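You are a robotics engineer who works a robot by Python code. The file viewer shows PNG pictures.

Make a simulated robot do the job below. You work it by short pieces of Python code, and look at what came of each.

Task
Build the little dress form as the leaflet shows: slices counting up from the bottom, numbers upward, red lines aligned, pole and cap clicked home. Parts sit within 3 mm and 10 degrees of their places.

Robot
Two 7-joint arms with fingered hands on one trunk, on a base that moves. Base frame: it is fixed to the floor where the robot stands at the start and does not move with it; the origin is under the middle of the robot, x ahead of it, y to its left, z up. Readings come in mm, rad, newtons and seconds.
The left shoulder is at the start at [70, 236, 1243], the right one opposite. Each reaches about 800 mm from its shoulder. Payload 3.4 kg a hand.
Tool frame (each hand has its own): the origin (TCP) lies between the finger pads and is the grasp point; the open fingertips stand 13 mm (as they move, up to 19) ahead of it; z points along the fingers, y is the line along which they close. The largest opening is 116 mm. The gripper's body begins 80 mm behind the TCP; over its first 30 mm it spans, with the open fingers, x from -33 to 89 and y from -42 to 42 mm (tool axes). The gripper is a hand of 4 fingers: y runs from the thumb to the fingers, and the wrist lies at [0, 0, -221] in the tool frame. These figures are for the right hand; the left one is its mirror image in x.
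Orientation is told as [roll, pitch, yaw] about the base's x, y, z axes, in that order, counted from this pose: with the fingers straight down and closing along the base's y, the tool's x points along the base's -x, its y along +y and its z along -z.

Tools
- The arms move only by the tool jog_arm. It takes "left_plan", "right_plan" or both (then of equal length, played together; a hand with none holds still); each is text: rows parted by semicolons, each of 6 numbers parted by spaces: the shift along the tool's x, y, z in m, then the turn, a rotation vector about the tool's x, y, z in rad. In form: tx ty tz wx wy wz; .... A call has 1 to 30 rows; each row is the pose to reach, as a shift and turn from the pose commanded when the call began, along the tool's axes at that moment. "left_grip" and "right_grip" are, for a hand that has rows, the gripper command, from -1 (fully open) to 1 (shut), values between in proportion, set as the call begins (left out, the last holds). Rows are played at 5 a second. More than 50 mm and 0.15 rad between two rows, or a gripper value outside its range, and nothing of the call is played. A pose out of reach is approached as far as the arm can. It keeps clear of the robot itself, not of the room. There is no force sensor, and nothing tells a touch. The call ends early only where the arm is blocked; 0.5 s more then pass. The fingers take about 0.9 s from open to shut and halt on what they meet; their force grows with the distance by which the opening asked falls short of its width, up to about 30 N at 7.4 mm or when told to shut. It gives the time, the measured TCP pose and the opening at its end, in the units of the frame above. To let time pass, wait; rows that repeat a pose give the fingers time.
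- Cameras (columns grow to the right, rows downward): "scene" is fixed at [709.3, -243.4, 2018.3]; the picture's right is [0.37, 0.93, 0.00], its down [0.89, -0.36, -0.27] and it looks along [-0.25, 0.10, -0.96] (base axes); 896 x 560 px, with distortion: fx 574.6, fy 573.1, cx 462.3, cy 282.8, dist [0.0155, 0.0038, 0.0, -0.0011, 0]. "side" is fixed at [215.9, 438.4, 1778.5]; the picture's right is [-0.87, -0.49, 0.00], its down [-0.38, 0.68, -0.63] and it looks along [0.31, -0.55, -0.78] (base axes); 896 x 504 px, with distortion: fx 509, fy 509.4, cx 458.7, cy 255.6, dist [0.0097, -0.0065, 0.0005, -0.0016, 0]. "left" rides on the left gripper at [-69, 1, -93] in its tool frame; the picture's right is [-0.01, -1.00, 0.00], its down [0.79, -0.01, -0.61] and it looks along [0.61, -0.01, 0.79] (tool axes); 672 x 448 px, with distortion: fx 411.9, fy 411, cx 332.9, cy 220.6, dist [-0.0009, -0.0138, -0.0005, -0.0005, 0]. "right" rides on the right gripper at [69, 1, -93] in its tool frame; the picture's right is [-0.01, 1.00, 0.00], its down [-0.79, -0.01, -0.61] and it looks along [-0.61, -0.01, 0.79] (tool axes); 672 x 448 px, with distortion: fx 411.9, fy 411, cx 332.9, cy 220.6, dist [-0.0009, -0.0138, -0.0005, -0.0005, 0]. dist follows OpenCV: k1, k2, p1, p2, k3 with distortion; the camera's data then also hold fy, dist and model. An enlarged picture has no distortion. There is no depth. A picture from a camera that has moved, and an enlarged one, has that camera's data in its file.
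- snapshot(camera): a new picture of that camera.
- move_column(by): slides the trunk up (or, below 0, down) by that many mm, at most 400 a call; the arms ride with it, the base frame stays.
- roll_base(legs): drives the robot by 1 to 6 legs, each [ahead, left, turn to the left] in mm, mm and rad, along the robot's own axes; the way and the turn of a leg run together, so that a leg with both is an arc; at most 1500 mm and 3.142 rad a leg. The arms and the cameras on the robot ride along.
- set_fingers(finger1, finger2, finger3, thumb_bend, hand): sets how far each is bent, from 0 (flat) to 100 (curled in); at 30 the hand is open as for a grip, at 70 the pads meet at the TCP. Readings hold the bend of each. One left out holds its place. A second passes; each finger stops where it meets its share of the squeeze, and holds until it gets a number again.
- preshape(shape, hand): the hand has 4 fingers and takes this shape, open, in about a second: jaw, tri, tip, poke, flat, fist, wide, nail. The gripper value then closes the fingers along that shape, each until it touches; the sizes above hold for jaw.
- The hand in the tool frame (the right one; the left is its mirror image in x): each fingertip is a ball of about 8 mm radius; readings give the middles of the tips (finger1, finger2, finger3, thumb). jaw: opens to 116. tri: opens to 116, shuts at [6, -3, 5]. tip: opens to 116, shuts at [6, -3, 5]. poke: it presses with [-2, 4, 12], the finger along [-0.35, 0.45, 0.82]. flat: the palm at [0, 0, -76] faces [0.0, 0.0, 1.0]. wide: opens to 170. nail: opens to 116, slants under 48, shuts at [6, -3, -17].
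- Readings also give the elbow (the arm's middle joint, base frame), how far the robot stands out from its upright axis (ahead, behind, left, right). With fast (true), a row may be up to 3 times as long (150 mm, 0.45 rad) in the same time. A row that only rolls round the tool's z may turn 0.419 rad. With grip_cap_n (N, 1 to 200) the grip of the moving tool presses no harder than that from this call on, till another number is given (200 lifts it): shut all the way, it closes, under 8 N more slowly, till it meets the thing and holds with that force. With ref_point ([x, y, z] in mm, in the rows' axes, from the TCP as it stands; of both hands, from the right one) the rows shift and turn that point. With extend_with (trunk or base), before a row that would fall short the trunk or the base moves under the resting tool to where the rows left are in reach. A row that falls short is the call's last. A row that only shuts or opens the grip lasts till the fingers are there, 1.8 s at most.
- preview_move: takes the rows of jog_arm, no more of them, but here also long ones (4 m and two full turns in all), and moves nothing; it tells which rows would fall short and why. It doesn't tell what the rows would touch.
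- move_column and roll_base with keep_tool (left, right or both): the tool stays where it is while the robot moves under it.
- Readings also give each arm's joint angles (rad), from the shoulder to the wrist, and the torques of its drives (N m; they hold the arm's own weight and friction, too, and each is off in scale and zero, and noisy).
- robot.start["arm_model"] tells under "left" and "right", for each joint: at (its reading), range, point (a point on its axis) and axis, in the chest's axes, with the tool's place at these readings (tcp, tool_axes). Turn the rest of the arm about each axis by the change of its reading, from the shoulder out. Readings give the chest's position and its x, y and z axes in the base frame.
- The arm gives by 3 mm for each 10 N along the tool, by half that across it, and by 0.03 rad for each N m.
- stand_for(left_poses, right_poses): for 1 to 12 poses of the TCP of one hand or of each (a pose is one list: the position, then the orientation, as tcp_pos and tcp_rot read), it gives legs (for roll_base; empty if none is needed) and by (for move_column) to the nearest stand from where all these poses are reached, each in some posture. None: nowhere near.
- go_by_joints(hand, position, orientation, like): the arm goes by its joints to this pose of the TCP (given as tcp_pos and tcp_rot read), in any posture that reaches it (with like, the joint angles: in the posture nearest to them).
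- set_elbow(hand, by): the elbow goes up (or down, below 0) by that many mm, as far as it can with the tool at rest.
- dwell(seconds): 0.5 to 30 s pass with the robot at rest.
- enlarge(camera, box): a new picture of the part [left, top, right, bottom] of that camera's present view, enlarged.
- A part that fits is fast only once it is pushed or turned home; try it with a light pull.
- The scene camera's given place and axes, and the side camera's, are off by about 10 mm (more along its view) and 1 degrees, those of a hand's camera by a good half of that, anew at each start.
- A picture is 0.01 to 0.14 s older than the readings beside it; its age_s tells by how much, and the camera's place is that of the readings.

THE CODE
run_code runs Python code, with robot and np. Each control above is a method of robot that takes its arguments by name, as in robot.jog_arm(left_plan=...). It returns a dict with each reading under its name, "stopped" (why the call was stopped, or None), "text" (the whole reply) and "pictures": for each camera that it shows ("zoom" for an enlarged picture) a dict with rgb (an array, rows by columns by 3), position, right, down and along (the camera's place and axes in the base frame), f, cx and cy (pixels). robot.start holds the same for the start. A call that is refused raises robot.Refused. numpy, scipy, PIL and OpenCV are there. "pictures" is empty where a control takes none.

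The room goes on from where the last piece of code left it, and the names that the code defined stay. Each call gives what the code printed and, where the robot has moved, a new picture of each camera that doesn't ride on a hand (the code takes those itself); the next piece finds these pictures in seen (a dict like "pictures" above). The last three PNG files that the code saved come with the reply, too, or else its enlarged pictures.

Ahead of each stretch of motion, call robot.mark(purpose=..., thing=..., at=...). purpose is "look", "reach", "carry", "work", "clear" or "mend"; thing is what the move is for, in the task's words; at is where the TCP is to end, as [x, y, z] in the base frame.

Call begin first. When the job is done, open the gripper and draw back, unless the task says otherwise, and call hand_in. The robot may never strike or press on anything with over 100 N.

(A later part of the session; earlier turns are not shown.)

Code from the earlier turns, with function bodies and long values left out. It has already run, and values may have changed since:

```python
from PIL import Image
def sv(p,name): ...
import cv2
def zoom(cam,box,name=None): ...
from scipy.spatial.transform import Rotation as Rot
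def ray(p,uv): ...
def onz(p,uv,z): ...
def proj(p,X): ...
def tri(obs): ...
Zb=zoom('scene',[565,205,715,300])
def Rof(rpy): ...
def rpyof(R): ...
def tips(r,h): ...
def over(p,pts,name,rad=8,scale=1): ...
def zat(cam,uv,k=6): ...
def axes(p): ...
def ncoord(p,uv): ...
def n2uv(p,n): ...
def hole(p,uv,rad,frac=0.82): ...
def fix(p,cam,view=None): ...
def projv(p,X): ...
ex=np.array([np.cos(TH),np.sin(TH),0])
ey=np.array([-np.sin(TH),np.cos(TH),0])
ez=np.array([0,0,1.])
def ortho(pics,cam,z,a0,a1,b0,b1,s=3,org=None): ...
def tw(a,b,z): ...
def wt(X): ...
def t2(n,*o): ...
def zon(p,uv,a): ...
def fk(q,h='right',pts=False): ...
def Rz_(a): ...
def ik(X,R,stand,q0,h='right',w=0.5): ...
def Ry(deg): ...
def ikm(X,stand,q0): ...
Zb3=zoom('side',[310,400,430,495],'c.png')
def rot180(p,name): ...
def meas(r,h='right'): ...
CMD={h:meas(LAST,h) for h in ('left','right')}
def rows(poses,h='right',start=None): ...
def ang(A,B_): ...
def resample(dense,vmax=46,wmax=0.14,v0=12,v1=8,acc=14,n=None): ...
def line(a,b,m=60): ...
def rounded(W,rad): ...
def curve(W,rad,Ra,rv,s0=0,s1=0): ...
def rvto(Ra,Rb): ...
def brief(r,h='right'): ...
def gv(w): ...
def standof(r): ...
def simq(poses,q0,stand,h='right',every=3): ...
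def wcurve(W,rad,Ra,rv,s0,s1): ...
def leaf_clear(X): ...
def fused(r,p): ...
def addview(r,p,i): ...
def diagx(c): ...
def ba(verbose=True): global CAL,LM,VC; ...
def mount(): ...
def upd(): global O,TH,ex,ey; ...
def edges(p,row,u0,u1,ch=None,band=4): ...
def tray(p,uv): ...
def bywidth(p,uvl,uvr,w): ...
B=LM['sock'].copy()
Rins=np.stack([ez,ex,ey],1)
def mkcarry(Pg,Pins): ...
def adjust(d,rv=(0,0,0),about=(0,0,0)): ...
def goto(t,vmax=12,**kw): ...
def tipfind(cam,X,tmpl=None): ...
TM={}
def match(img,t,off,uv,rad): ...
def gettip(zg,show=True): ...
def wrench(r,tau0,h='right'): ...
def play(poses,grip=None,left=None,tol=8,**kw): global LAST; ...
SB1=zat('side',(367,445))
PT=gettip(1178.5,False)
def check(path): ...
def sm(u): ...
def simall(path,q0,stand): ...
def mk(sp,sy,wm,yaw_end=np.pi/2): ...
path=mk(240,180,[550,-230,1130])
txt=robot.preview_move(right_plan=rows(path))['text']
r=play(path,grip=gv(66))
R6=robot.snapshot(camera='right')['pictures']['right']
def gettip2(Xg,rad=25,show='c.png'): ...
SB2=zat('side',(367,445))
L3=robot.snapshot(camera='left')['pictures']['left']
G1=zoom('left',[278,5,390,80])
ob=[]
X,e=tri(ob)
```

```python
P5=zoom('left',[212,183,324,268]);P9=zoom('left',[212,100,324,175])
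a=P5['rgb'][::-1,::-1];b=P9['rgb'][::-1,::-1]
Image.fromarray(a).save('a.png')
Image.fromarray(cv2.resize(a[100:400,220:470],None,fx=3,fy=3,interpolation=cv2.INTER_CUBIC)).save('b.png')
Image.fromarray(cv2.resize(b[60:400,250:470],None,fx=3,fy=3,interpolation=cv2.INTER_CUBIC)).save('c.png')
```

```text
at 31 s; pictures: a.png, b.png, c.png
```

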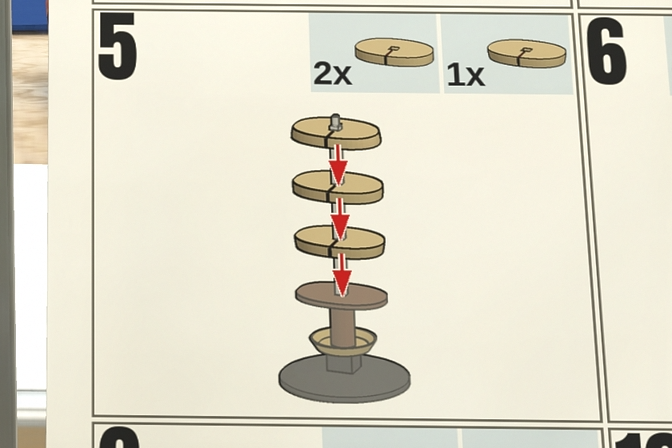

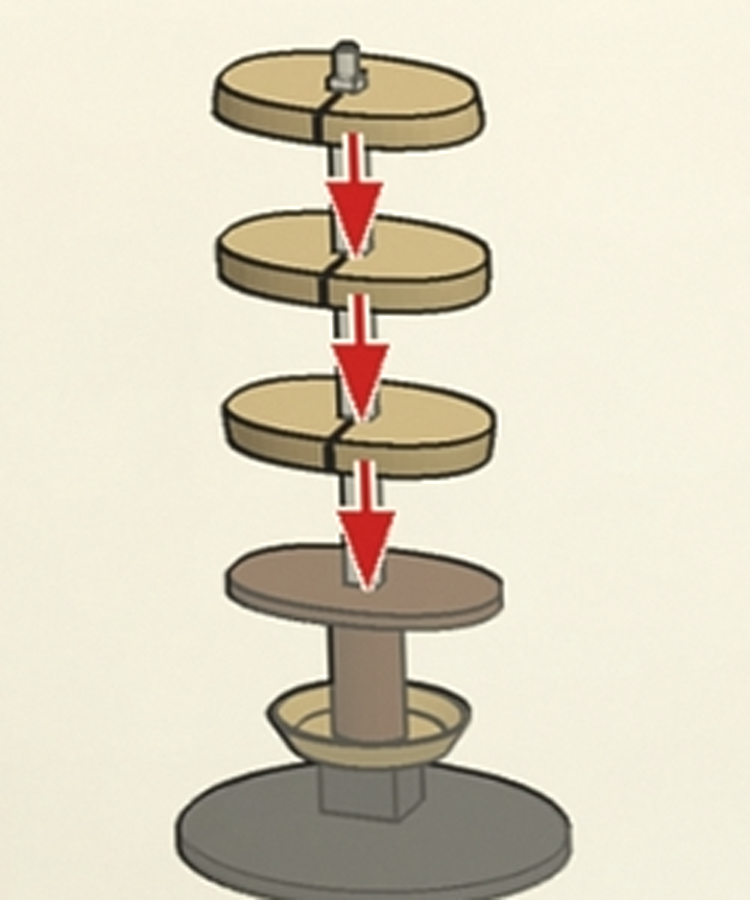

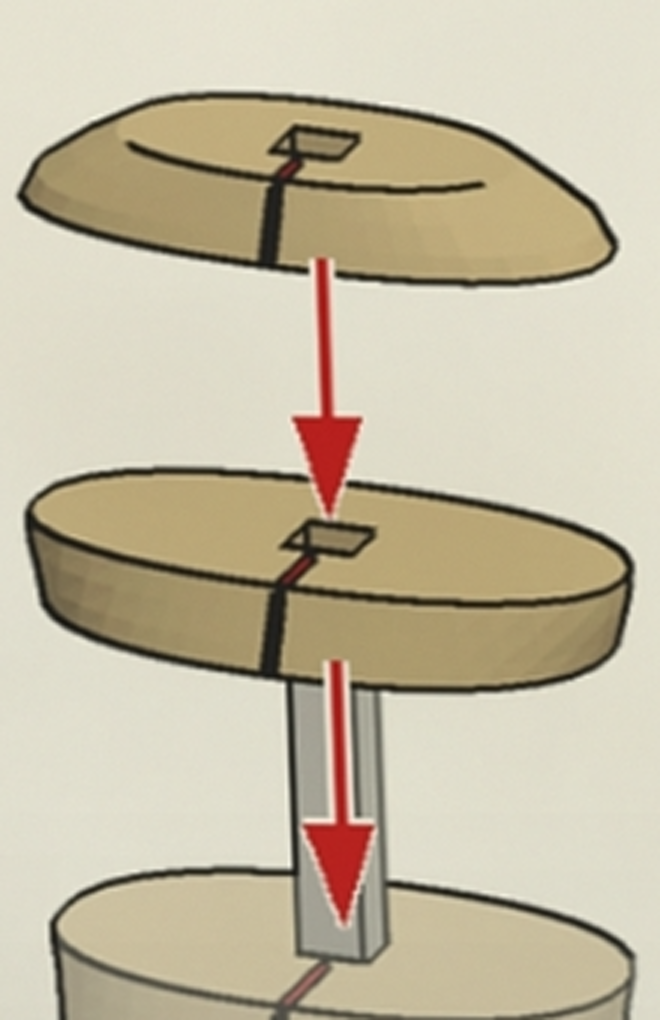

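```python
def enh(p,c,k=60,g=4,sc_=5):
    a=p['rgb'][c[1]-k:c[1]+k,c[0]-k:c[0]+k].astype(float)
    return cv2.resize(np.clip(255*(a/255*g)**0.7,0,255).astype(np.uint8),None,fx=sc_,fy=sc_,interpolation=cv2.INTER_CUBIC)
Image.fromarray(np.hstack([enh(Zb3,(423,225),70,2.5,4),enh(Zb,(470,315),70,2.5,4)])).save('a.png')
def rect(p,c,W=900,H=760):
    Hm=cv2.getPerspectiveTransform(np.float32(c),np.float32([[0,0],[W,0],[W,H],[0,H]]))
    return cv2.warpPerspective(np.ascontiguousarray(p['rgb'][::-1,::-1]),Hm,(W,H),flags=cv2.INTER_CUBIC)
Image.fromarray(rect(P5,[(93,10),(573,13),(601,421),(93,416)],1500,1270)[250:1270,450:1050]).save('b.png')
P2=zoom('left',[120,258,232,340]);rot180(P2,'c.png')
```

```text
at 31 s; pictures: a.png, b.png, c.png
```

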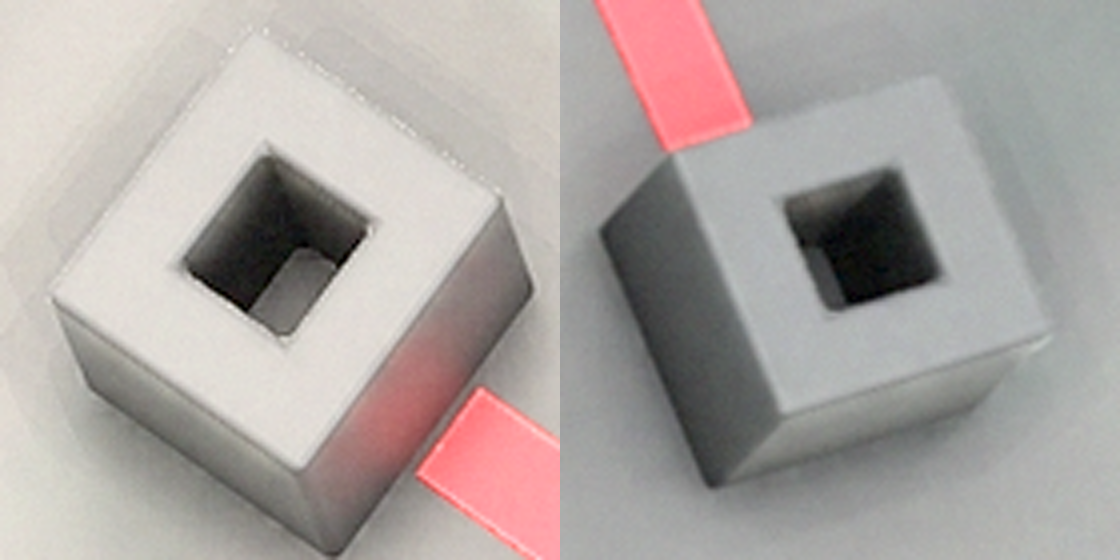

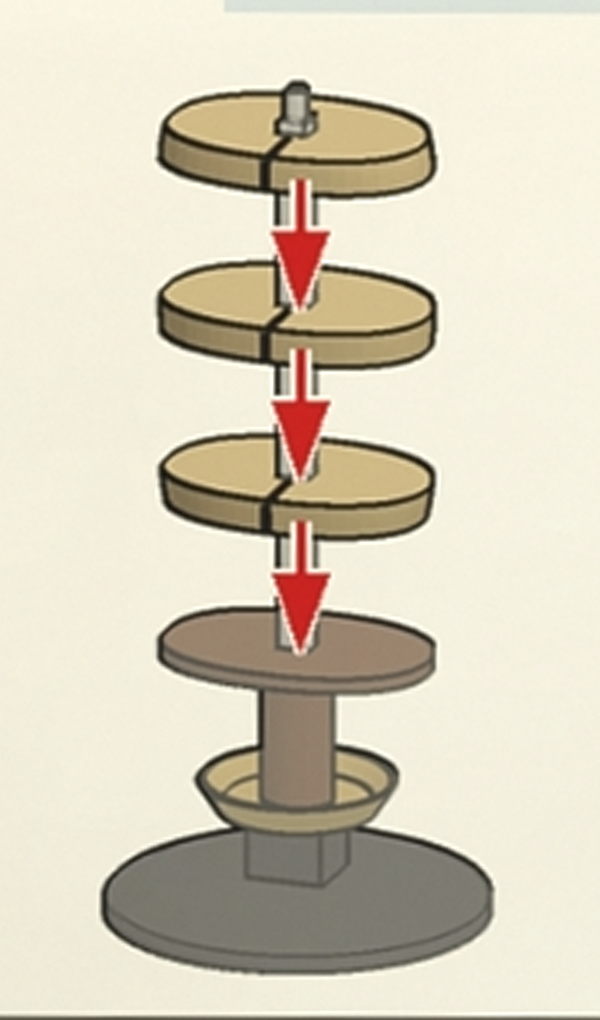

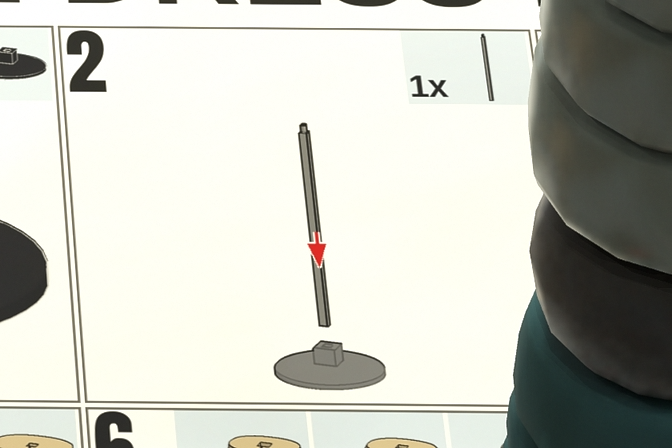

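```python
TIPX=X.copy();FOOT=np.r_[PT[:2],897.0]
ax=(TIPX-FOOT);ax/=np.linalg.norm(ax)
Ql=Rot.from_rotvec(np.cross(ez,ax)).as_matrix()
Rg=Ql@Rins
# in the hand's own readings the socket stood at TCP (498.3,254.3) with the pole axis at tool z 5.4
SK=np.array([498.3,254.3,897.0])+5.4*ey;print(SK-B)
Pg2=SK+ax*105-4.6*Rg[:,2]
p,R=Pg2,Rg;w0=p-221*R[:,2];w1=CMD['right'][0]+221*ez;rv1=rvto(R,Ry(-90))
P,s=rounded([w0,w0-60*ey+15*ez,[550,-230,1130],w1+[0,0,45],w1],[40,100,45]);dense=[]
for w,k in zip(P,s):
    Rk=Rz_(np.pi/2*sm((k-180)/(s[-1]-210)))@Rot.from_rotvec(rv1*sm((k-240)/(s[-1]-270))).as_matrix()@R
    dense.append((w+221*Rk[:,2],Rk))
path=resample(dense[::-1],v0=12,v1=3,acc=10);print(len(path));check(path)
txt=robot.preview_move(right_plan=rows(path))['text'];print(txt);assert 'every row' in txt
robot.mark(purpose='mend',thing='pole',at=[float(v) for v in path[-1][0]])
r=play(path,grip=gv(32))
R7=robot.snapshot(camera='right')['pictures']['right'];sv(R7,'a.png')
L4=robot.snapshot(camera='left')['pictures']['left'];sv(L4,'b.png')
```

```text
[ -0.    -1.92 -21.02]
26
leaflet 64.0 
zmin [ 927.  943.  944.  940.  937.  938.  942.  948.  957.  968.  982.  996. 1012. 1029. 1035. 1038. 1040. 1033. 1023. 1009.  989.  970.  957.  950.  946.  945.] 
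pole [524. 515. 501. 485. 467. 448. 429. 408. 385. 360. 334. 308. 283. 259. 237. 218. 203. 189. 179. 145. 110.  80.  58.  47.  45.  46.]
every row is in reach
right fingertips at the last pose, as now bent (base frame): [[545.0, 261.0, 1019.0], [543.0, 261.0, 981.0], [462.0, 265.0, 984.0], [463.0, 265.0, 1022.0]]
right t 37.0 stop None pos [ 500.6  259.3 1003.1] err [-2.    2.1   1.11] rerr [ 0.01  0.17 -0.05] open 31.8 q [ 1.36  0.85 -2.06  1.73  1.96  0.7   1.07] chest z 1243.6
at 37 s; pictures: scene, side, a.png, b.png
```

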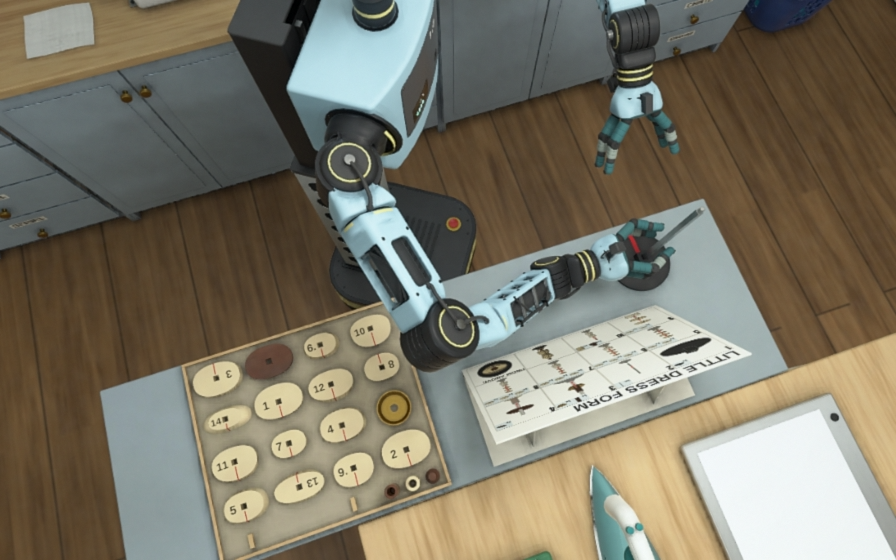

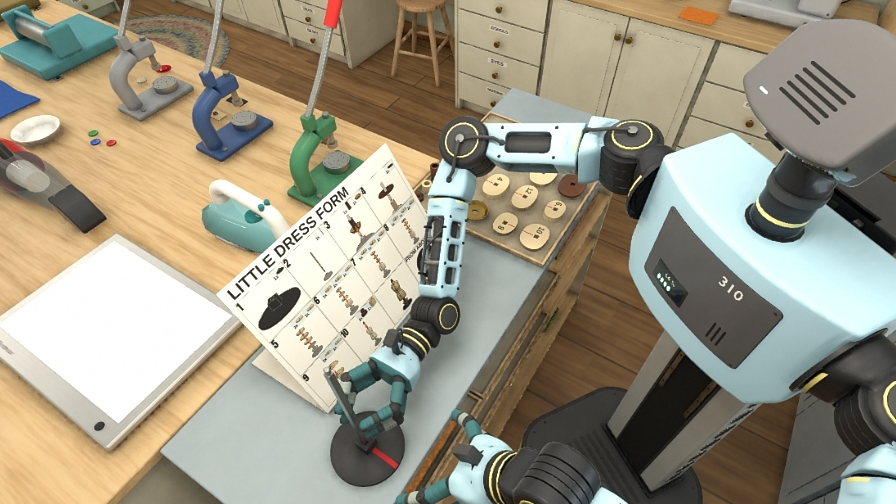

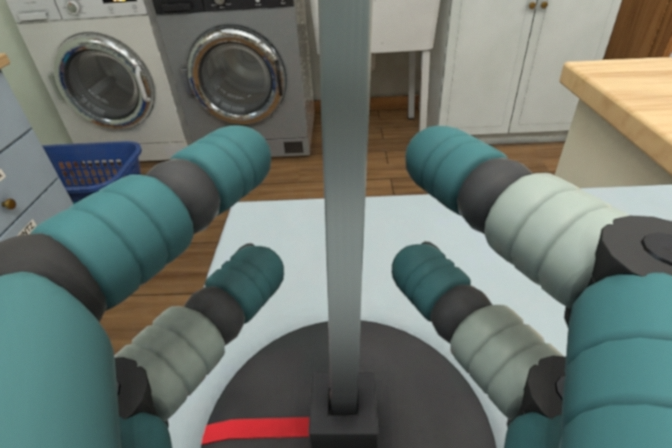

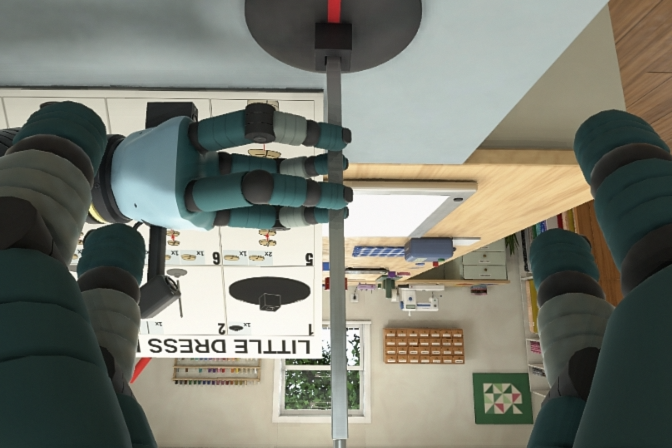

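```python
r=play([CMD['right']],grip=1);print(r['right_fingertips'])
R7=robot.snapshot(camera='right')['pictures']['right'];sv(R7,'a.png')
E1=zoom('right',[280,20,400,100]);G2=zoom('right',[285,350,397,425],'b.png')
for row in (20,400): print(row,edges(E1,row,150,560))
for row in (20,150,250): print(row,edges(G2,row,200,460))
X=gettip2(TIPX)
```

```text
right t 38.6 stop None pos [ 500.9  259.2 1002.9] err [-1.7   2.    0.91] rerr [-0.05  0.07  0.06] open 7.3 q [ 1.36  0.85 -2.06  1.73  1.96  0.7   1.07] chest z 1243.6
[[19.7, 8.8, 3.2], [-18.6, 9.8, 5.0], [-19.1, -9.9, 3.6], [18.0, -10.8, 4.3]]
20 [(np.float64(407.54), np.float64(16.3)), (np.float64(418.66), np.float64(8.2)), (np.float64(420.26), np.float64(8.0)), (np.float64(424.74), np.float64(25.0))]
400 [(np.float64(152.37), np.float64(12.5)), (np.float64(409.38), np.float64(17.3)), (np.float64(425.47), np.float64(45.6))]
20 [(np.float64(245.8), np.float64(19.0)), (np.float64(425.28), np.float64(6.0))]
150 [(np.float64(255.23), np.float64(22.0)), (np.float64(264.58), np.float64(9.3)), (np.float64(415.53), np.float64(6.0)), (np.float64(420.74), np.float64(5.9)), (np.float64(425.25), np.float64(8.2))]
250 [(np.float64(261.83), np.float64(47.2)), (np.float64(425.63), np.float64(33.4)), (np.float64(438.44), np.float64(11.9))]
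tip 4.79 6.86 1179.52 gap 0.07
at 39 s; pictures: scene, side, a.png, b.png, c.png
```

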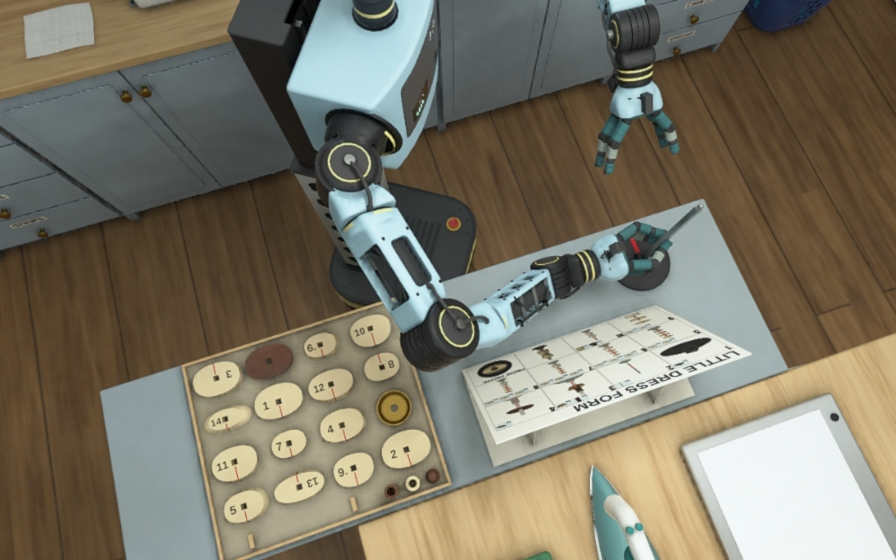

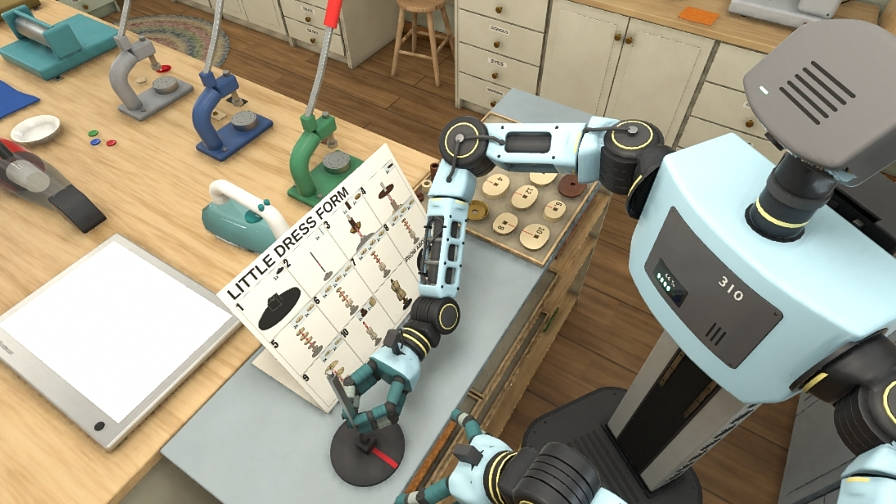

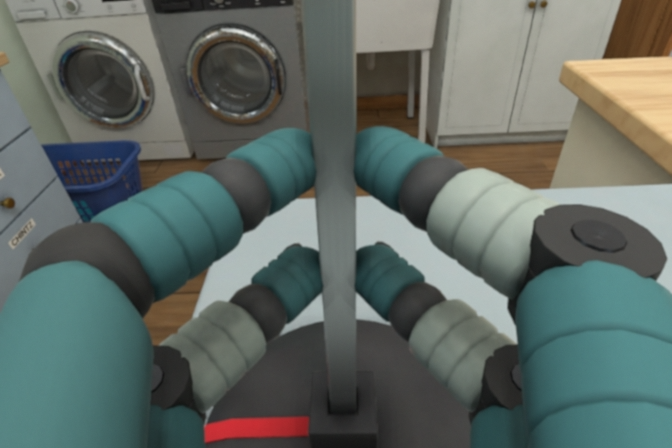

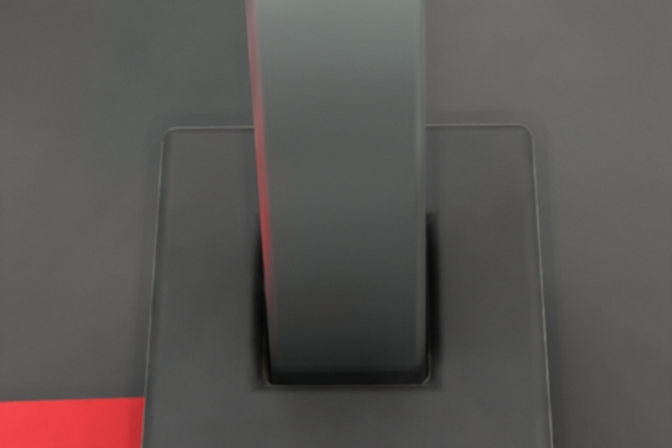

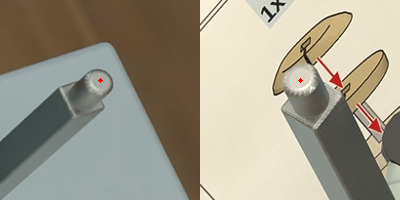

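```python
foot=np.array([-105.5,0,3.0])
t1=adjust(3*ez+0.6*ex-0.6*ey,np.radians(1.45*ex-1.1*ey),foot+[10,0,0])
robot.mark(purpose='mend',thing='pole',at=[float(v) for v in t1[0]+21.5*ez])
r=play(resample(line(CMD['right'],t1,20)+line(t1,(t1[0]+21.5*ez,t1[1]))[1:],vmax=6,wmax=0.015,v0=4,v1=2,acc=2))
X=gettip2(PT+[0,0,24.5])
G1=zoom('left',[278,20,390,95],'a.png');G2=zoom('right',[285,373,397,448],'b.png')
```

```text
right t 40.7 stop None pos [ 501.4  255.3 1027.8] err [0.18 1.05 1.31] rerr [-0.29  0.09 -0.01] open 7.6 q [ 1.39  0.9  -2.04  1.79  1.99  0.68  1.01] chest z 1243.6
tip 4.23 -3.9 1200.75 gap 0.31
at 41 s; pictures: scene, side, c.png, a.png, b.png
```

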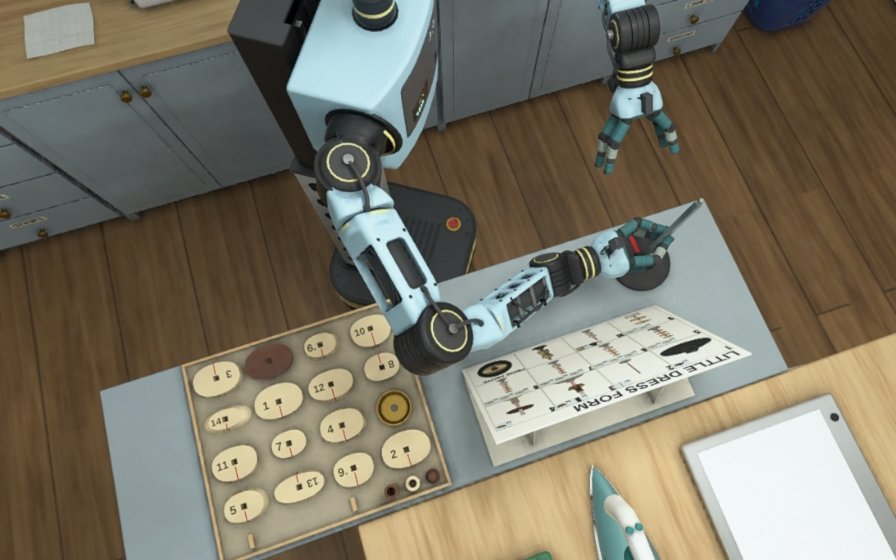

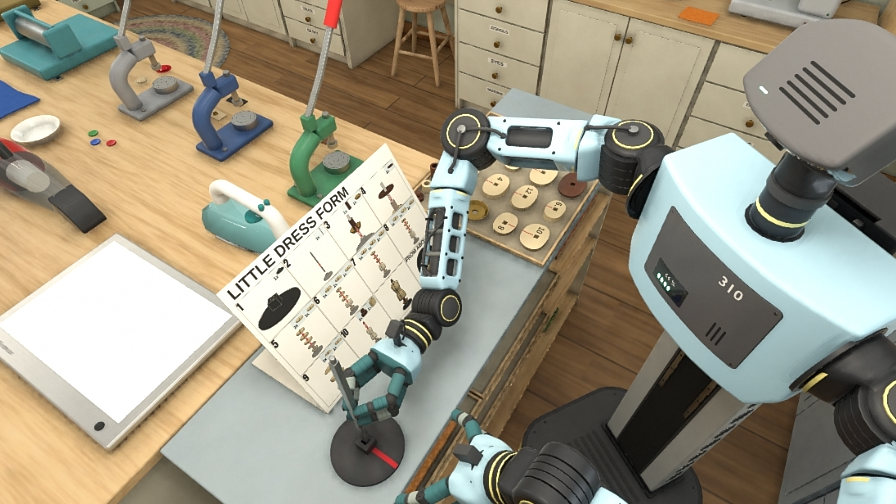

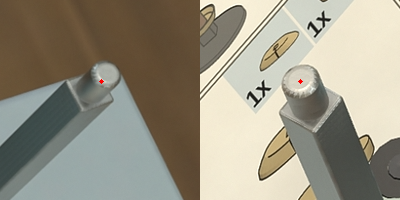

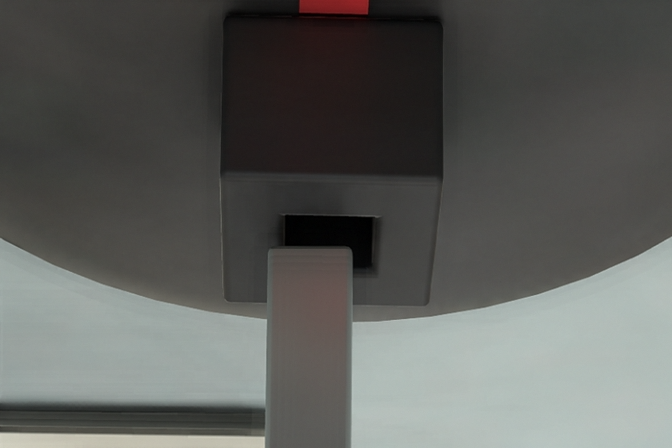

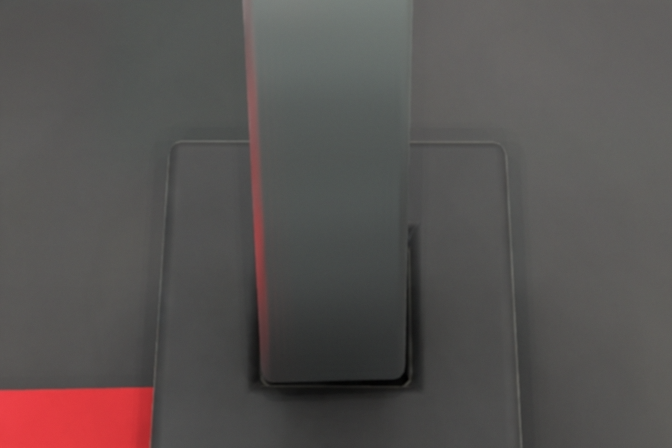

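```python
t=adjust(0.1*ex+1.85*ey-1.8*ez,np.radians(-0.1*ex-0.7*ey-0.9*ez),foot)
robot.mark(purpose='mend',thing='pole',at=[float(v) for v in t[0]])
r=goto(t,vmax=3)
G1=zoom('left',[278,20,390,95],'a.png');G2=zoom('right',[285,373,397,448],'b.png');X=gettip2(PT+[0,0,23]);print(r['right_joint torques'])
```

```text
right t 41.6 stop None pos [ 500.8  256.7 1024.6] err [ 0.72  0.39 -0.12] rerr [0.02 0.14 0.13] open 7.6 q [ 1.38  0.89 -2.04  1.79  2.01  0.7   0.98] chest z 1243.6
tip 2.14 -3.11 1199.5 gap 0.32
[9.23, 0.62, 5.94, 0.76, -0.35, 0.67, 0.0]
at 42 s; pictures: scene, side, a.png, b.png, c.png
```

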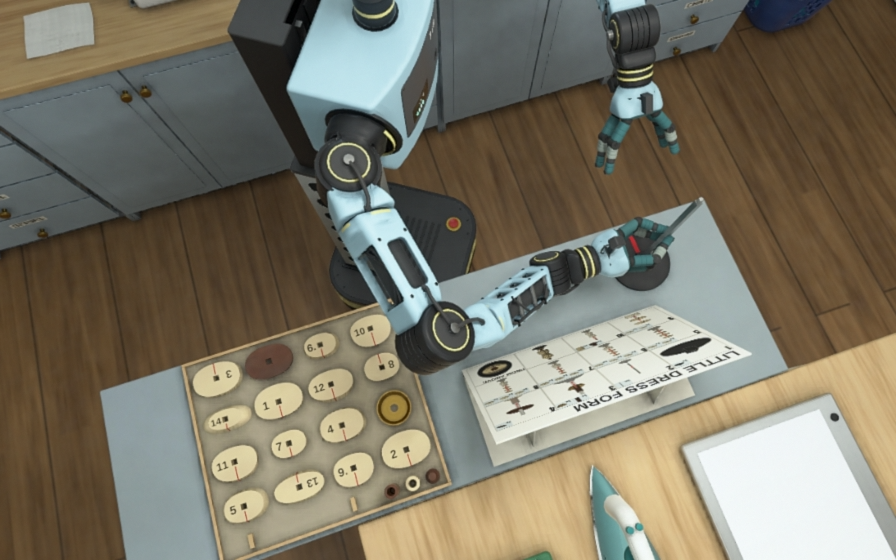

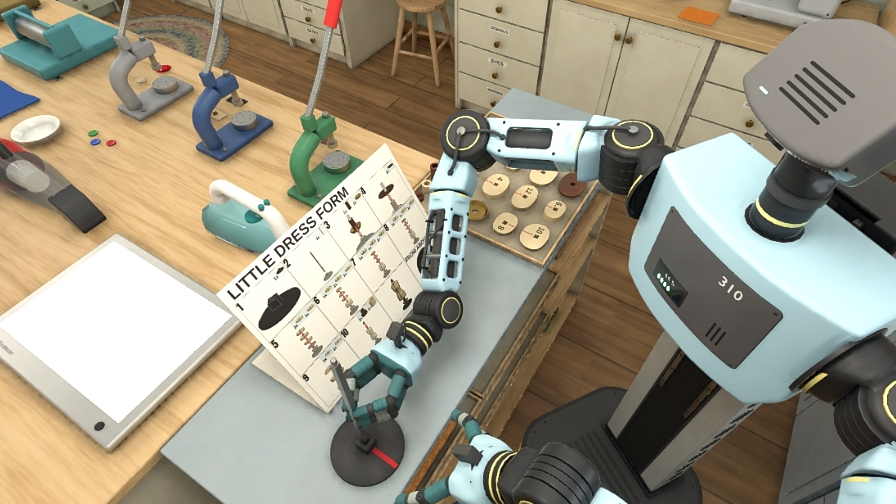

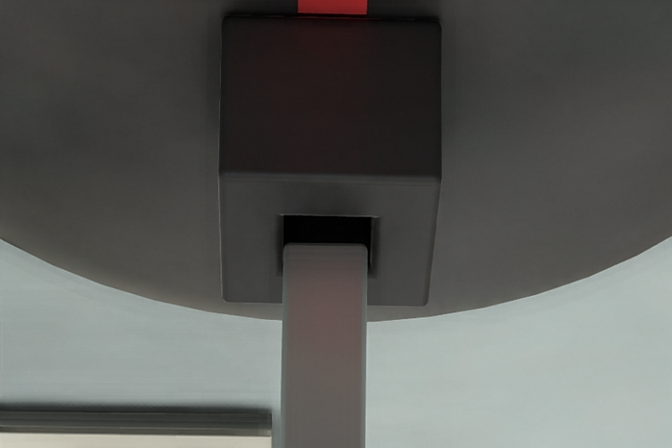

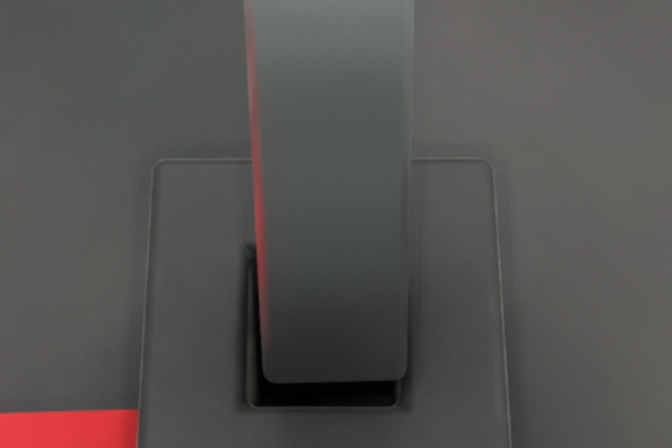

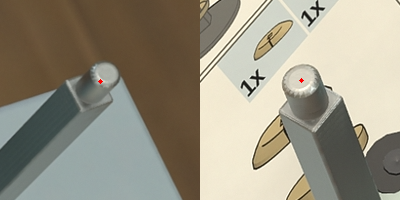

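```python
tau0=np.array([9.4,0.8,5.7,0.77,-0.4,0.6,0.02])
p,R=adjust(-0.65*ex+0.25*ey,np.radians(-1.0*ez),foot)
robot.mark(purpose='work',thing='pole',at=[float(v) for v in p-9*ez])
r=play([(p-k*ez,R) for k in (0.5,1.5,3,6,9)]);print(wrench(r,tau0))
G1=zoom('left',[278,20,390,95],'a.png');G2=zoom('right',[285,360,397,435],'b.png');X=gettip2(PT+[0,0,14])
```

```text
right t 43.1 stop None pos [ 500.2  256.1 1015.7] err [ 0.82 -0.48 -0.02] rerr [-0.03  0.21  0.05] open 7.6 q [ 1.36  0.87 -2.03  1.78  2.03  0.73  0.96] chest z 1243.6
[ 0.99  1.45 -0.56]
tip 0.02 -0.77 1192.8 gap 0.0
at 43 s; pictures: scene, side, a.png, b.png, c.png
```

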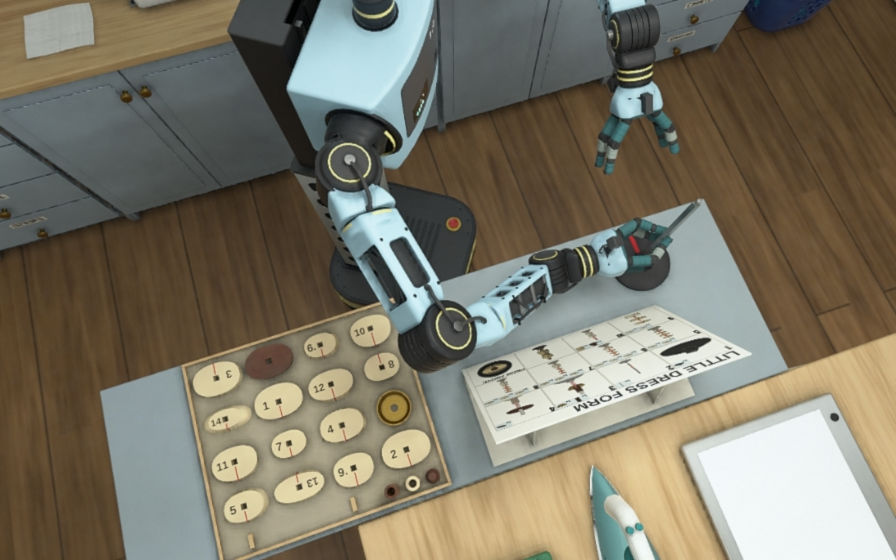

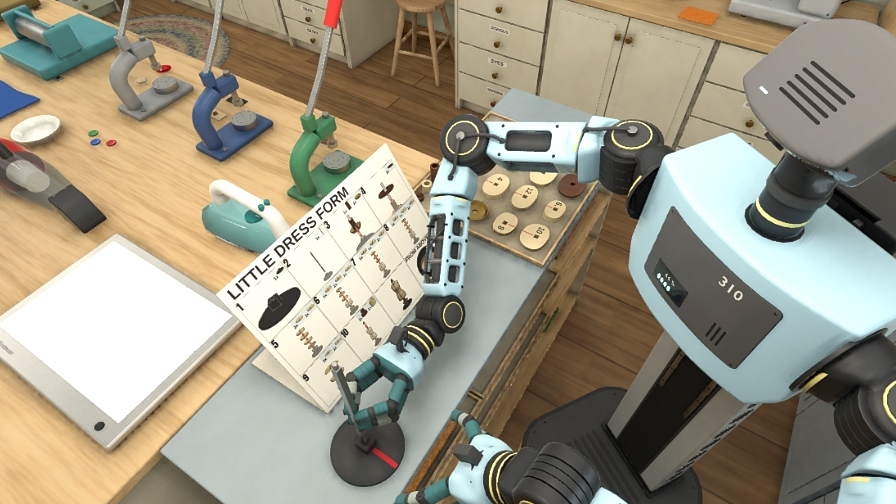

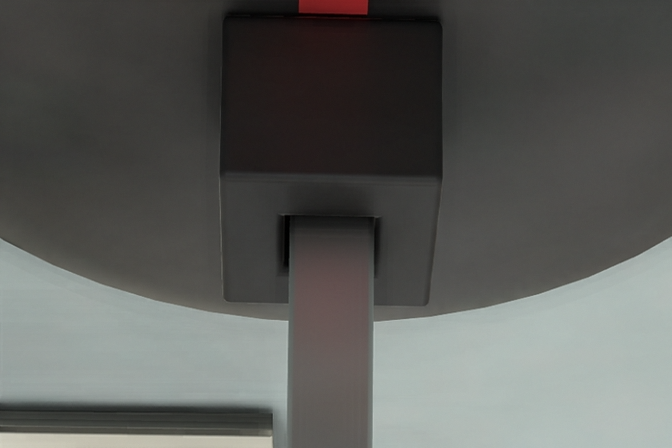

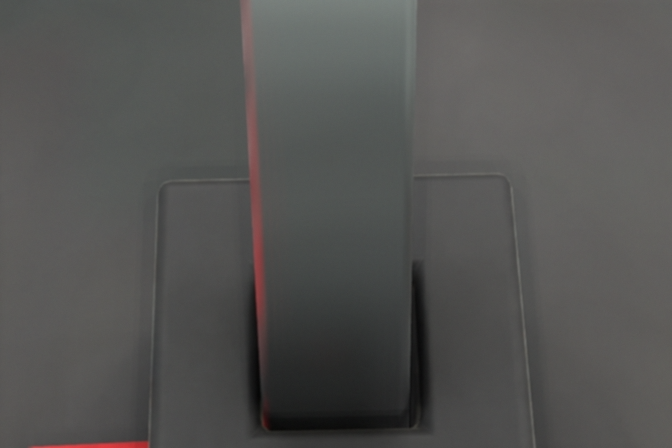

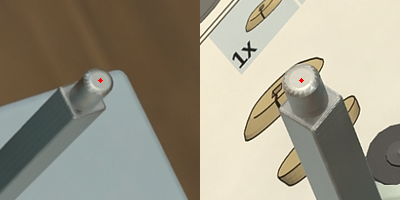

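```python
p,R=CMD['right'];N0=(p-14.2*ez,R)
def pressed(k): return (N0[0]-k*ez,Rot.from_rotvec(np.radians(-0.06*max(k,0))*ex).as_matrix()@N0[1])
robot.mark(purpose='work',thing='pole',at=[float(v) for v in N0[0]])
r=play([(p-k*ez,R) for k in (4,9,13)]+[pressed(k) for k in (2,5,8,11,14,15,15)],tol=20);print(wrench(r,tau0),r['right_fingertips'])
X=gettip2(PT)
```

```text
right t 45.4 stop None pos [ 499.5  257.2 1001.2] err [ 0.12  0.62 14.68] rerr [ 1.18 -0.13 -0.18] open 7.6 q [ 1.33  0.83 -2.05  1.71  1.99  0.76  1.01] chest z 1242.0
[ 0.51  1.55 23.78] [[19.7, 8.8, 3.2], [-19.3, 8.7, 3.9], [-18.8, -9.6, 3.6], [18.6, -10.2, 2.7]]
tip -0.57 -0.45 1178.51 gap 0.01
at 45 s; pictures: scene, side, c.png
```

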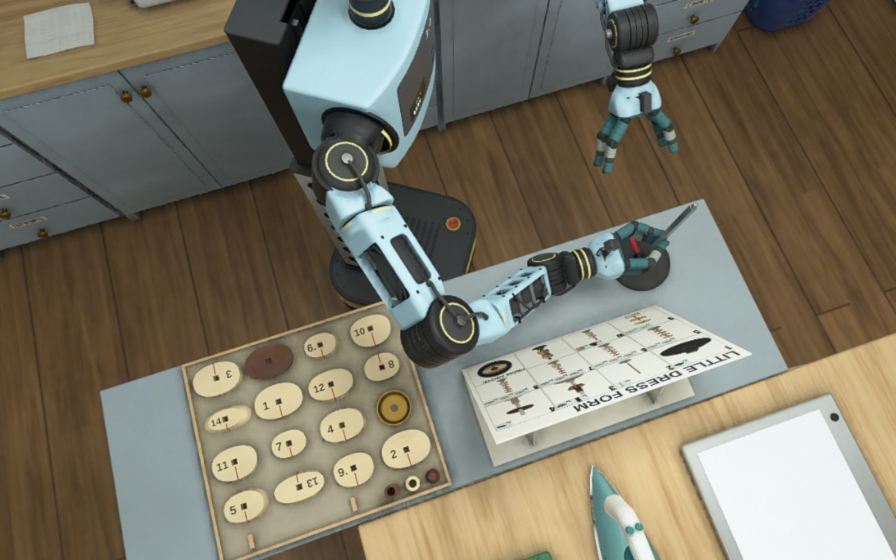

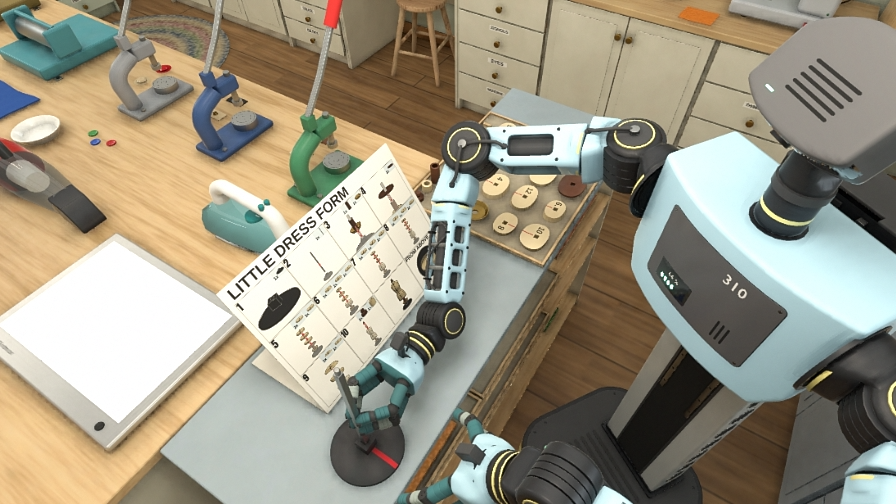

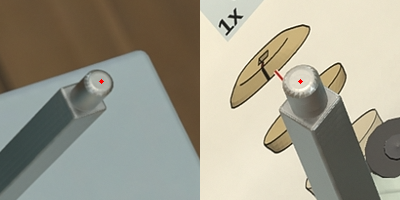

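```python
robot.mark(purpose='work',thing='pole',at=[float(v) for v in N0[0]+4.5*ez])
r=play([pressed(k) for k in (10,5,1,-2,-3.5,-4.5,-4.5,-4.5,-4.5,-4.5)],tol=20);print(wrench(r,tau0),r['right_fingertips'])
X=gettip2(PT+[0,0,2])
```

```text
right t 47.4 stop None pos [ 501.3  257.3 1007. ] err [1.92 0.72 0.98] rerr [-0.12  0.05  0.27] open 7.6 q [ 1.34  0.85 -2.04  1.75  2.    0.74  0.98] chest z 1242.0
[ 0.04 -1.13  0.53] [[19.7, 8.8, 3.2], [-19.3, 8.7, 3.9], [-18.8, -9.6, 3.6], [18.6, -10.2, 2.7]]
tip 0.45 1.1 1183.08 gap 0.02
at 47 s; pictures: scene, side, c.png
```

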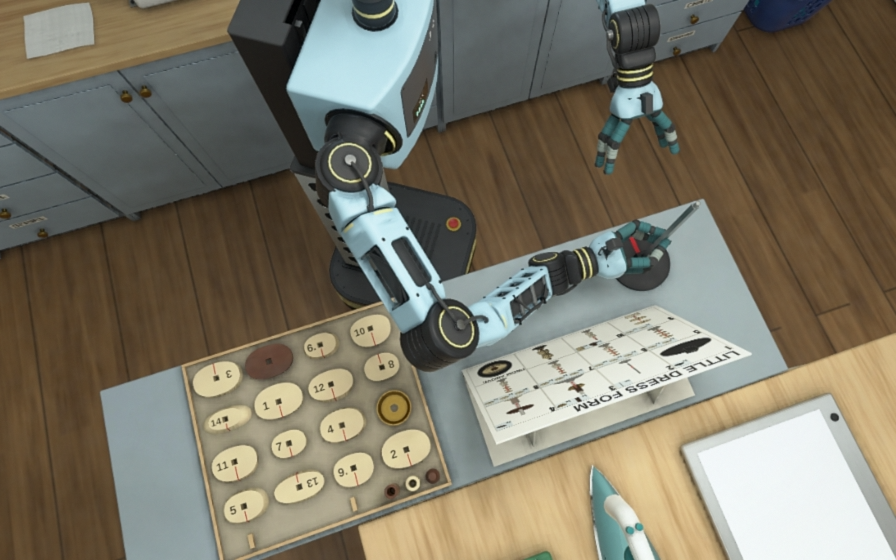

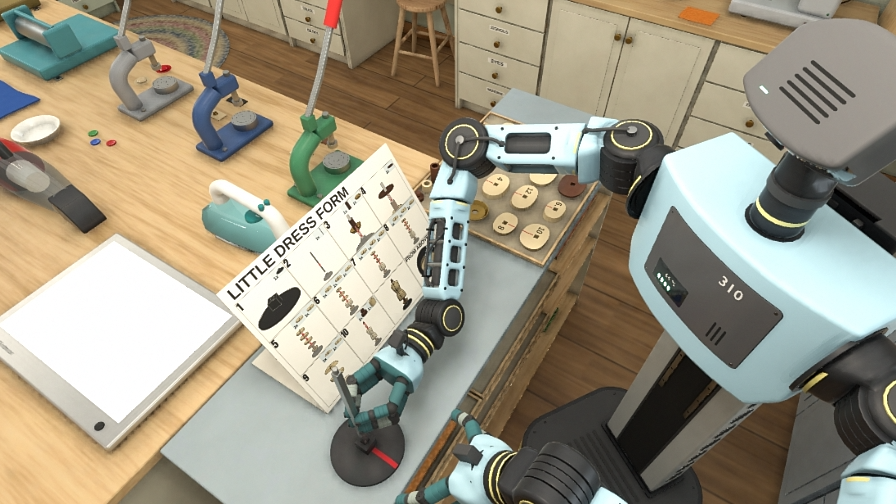

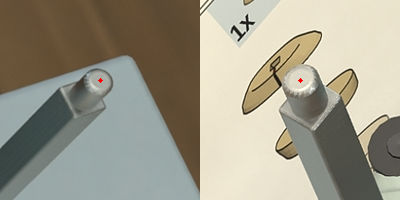

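```python
SB3=zat('side',(367,445));Image.fromarray(np.hstack([SB2['rgb'][:,200:700],SB3['rgb'][:,200:700]])).save('b.png')
def baseshift(S):
    out=[]
    for (u,v) in ((625,385),(225,300),(440,495)):
        t=SB2['rgb'][max(v-20,0):v+10,u-20:u+20];c,sc_=match(S['rgb'],t,np.array([20,20]),(u,v),10);out.append((c-[u,v]).round(2))
    print('base shift px',out)
baseshift(SB3)
G1=zoom('left',[278,5,390,80],'a.png')
```

```text
base shift px [array([-0.  ,  0.02]), array([-0.  ,  0.08]), array([0.23, 0.08])]
at 47 s; pictures: b.png, a.png
```

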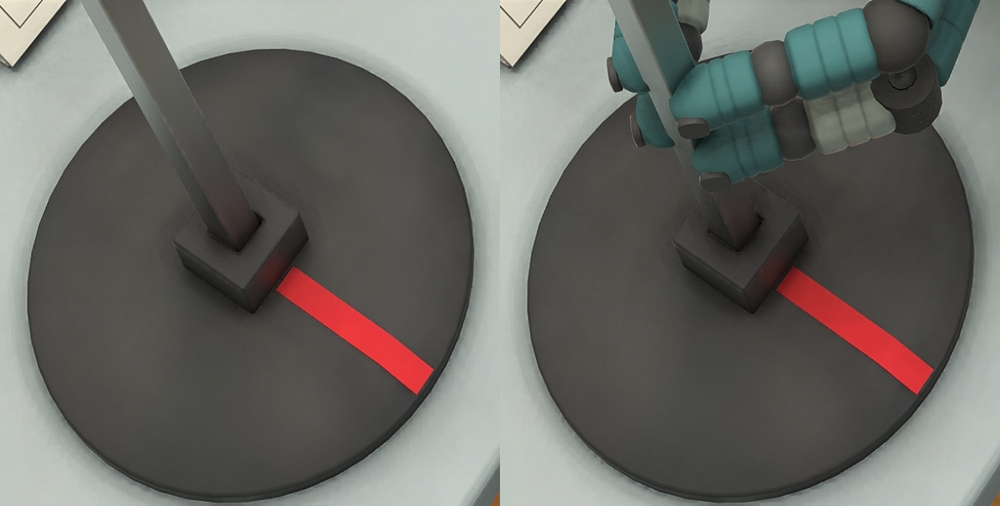

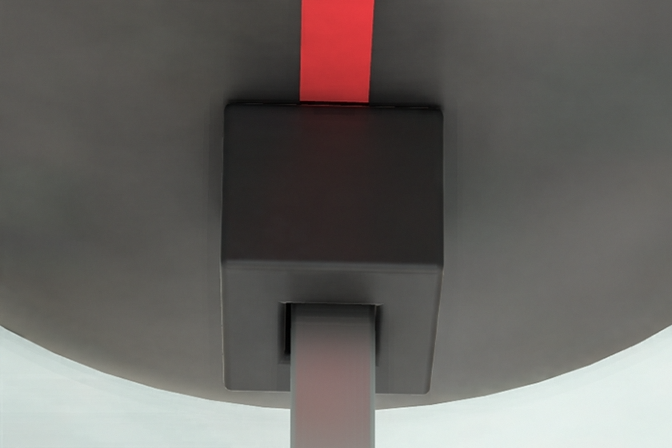

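```python
def depth_along(p,top,bot,ztop):
    Xt=onz(p,top,ztop);v=ray(p,bot)[0]
    A=np.stack([v,ez],1);sol=np.linalg.lstsq(A,Xt-p['position'],rcond=None)[0]
    return Xt-B,sol[1],np.linalg.norm(A@sol-(Xt-p['position']))
def c2(c,k,s_,uv,xo=0): return ((uv[0]-xo+0.5)/s_-0.5+c[0]-k,(uv[1]+0.5)/s_-0.5+c[1]-k)
P3=fix(Zb3,'side');P4=fix(Zb,'scene')
for n,a,b in (('hole',(267,147),(304,246)),('blk',(302,470),(336,557)),('blk',(500,195),(536,288)),('blk',(50,297),(86,388))):
    print('side',n,depth_along(P3,c2((423,225),70,4,a),c2((423,225),70,4,b),B[2]))
for n,a,b in (('hole',(898,165),(820,246)),('blk',(672,152),(602,231)),('blk',(780,414),(712,489))):
    print('scene',n,depth_along(P4,c2((470,315),70,4,a,560),c2((470,315),70,4,b,560),B[2]))
Image.fromarray(np.hstack([enh(Zb3,(423,222),36,3,8),enh(Zb,(475,304),36,4,8)])).save('a.png')
```

```text
side hole (array([ 4.72, -6.13,  0.  ]), np.float64(22.3855242532592), np.float64(0.2151566302904062))
side blk (array([-12.49,  13.09,   0.  ]), np.float64(20.59148644213678), np.float64(0.20520778008663113))
side blk (array([-13.62, -12.03,   0.  ]), np.float64(21.650910674748868), np.float64(0.18235738748547203))
side blk (array([12.67, 11.85,  0.  ]), np.float64(20.64499344301392), np.float64(0.4159185128840749))
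scene hole (array([-4.81,  5.54,  0.  ]), np.float64(21.617073028682206), np.float64(0.07879342531589072))
scene blk (array([-12.95, -12.37,   0.  ]), np.float64(20.7508864545846), np.float64(0.20855921205081493))
scene blk (array([ 12. , -14.2,   0. ]), np.float64(20.14707780088685), np.float64(0.4577967352865745))
at 47 s; pictures: a.png
```

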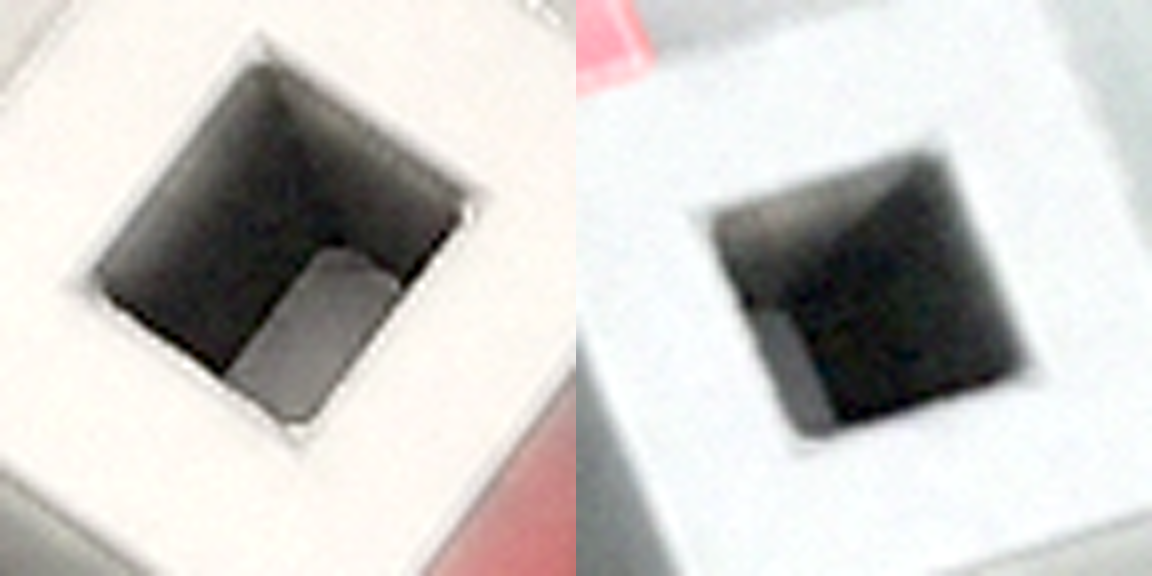

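```python
p,R=CMD['right']
robot.mark(purpose='mend',thing='pole',at=[float(v) for v in N0[0]+23*ez])
r=play([(N0[0]+k*ez,R) for k in (8,13,18,21,22.5,23)])
G1=zoom('left',[278,20,390,95],'a.png');G2=zoom('right',[285,373,397,448],'b.png');print(r['right_joint torques'])
```

```text
right t 48.8 stop None pos [ 500.   257.  1024.5] err [ 0.62  0.42 -0.02] rerr [-0.08  0.04  0.1 ] open 7.6 q [ 1.4   0.88 -2.05  1.79  2.05  0.72  0.95] chest z 1241.6
[9.95, 1.41, 5.77, 1.34, -0.37, 0.54, -0.04]
at 49 s; pictures: scene, side, a.png, b.png
```

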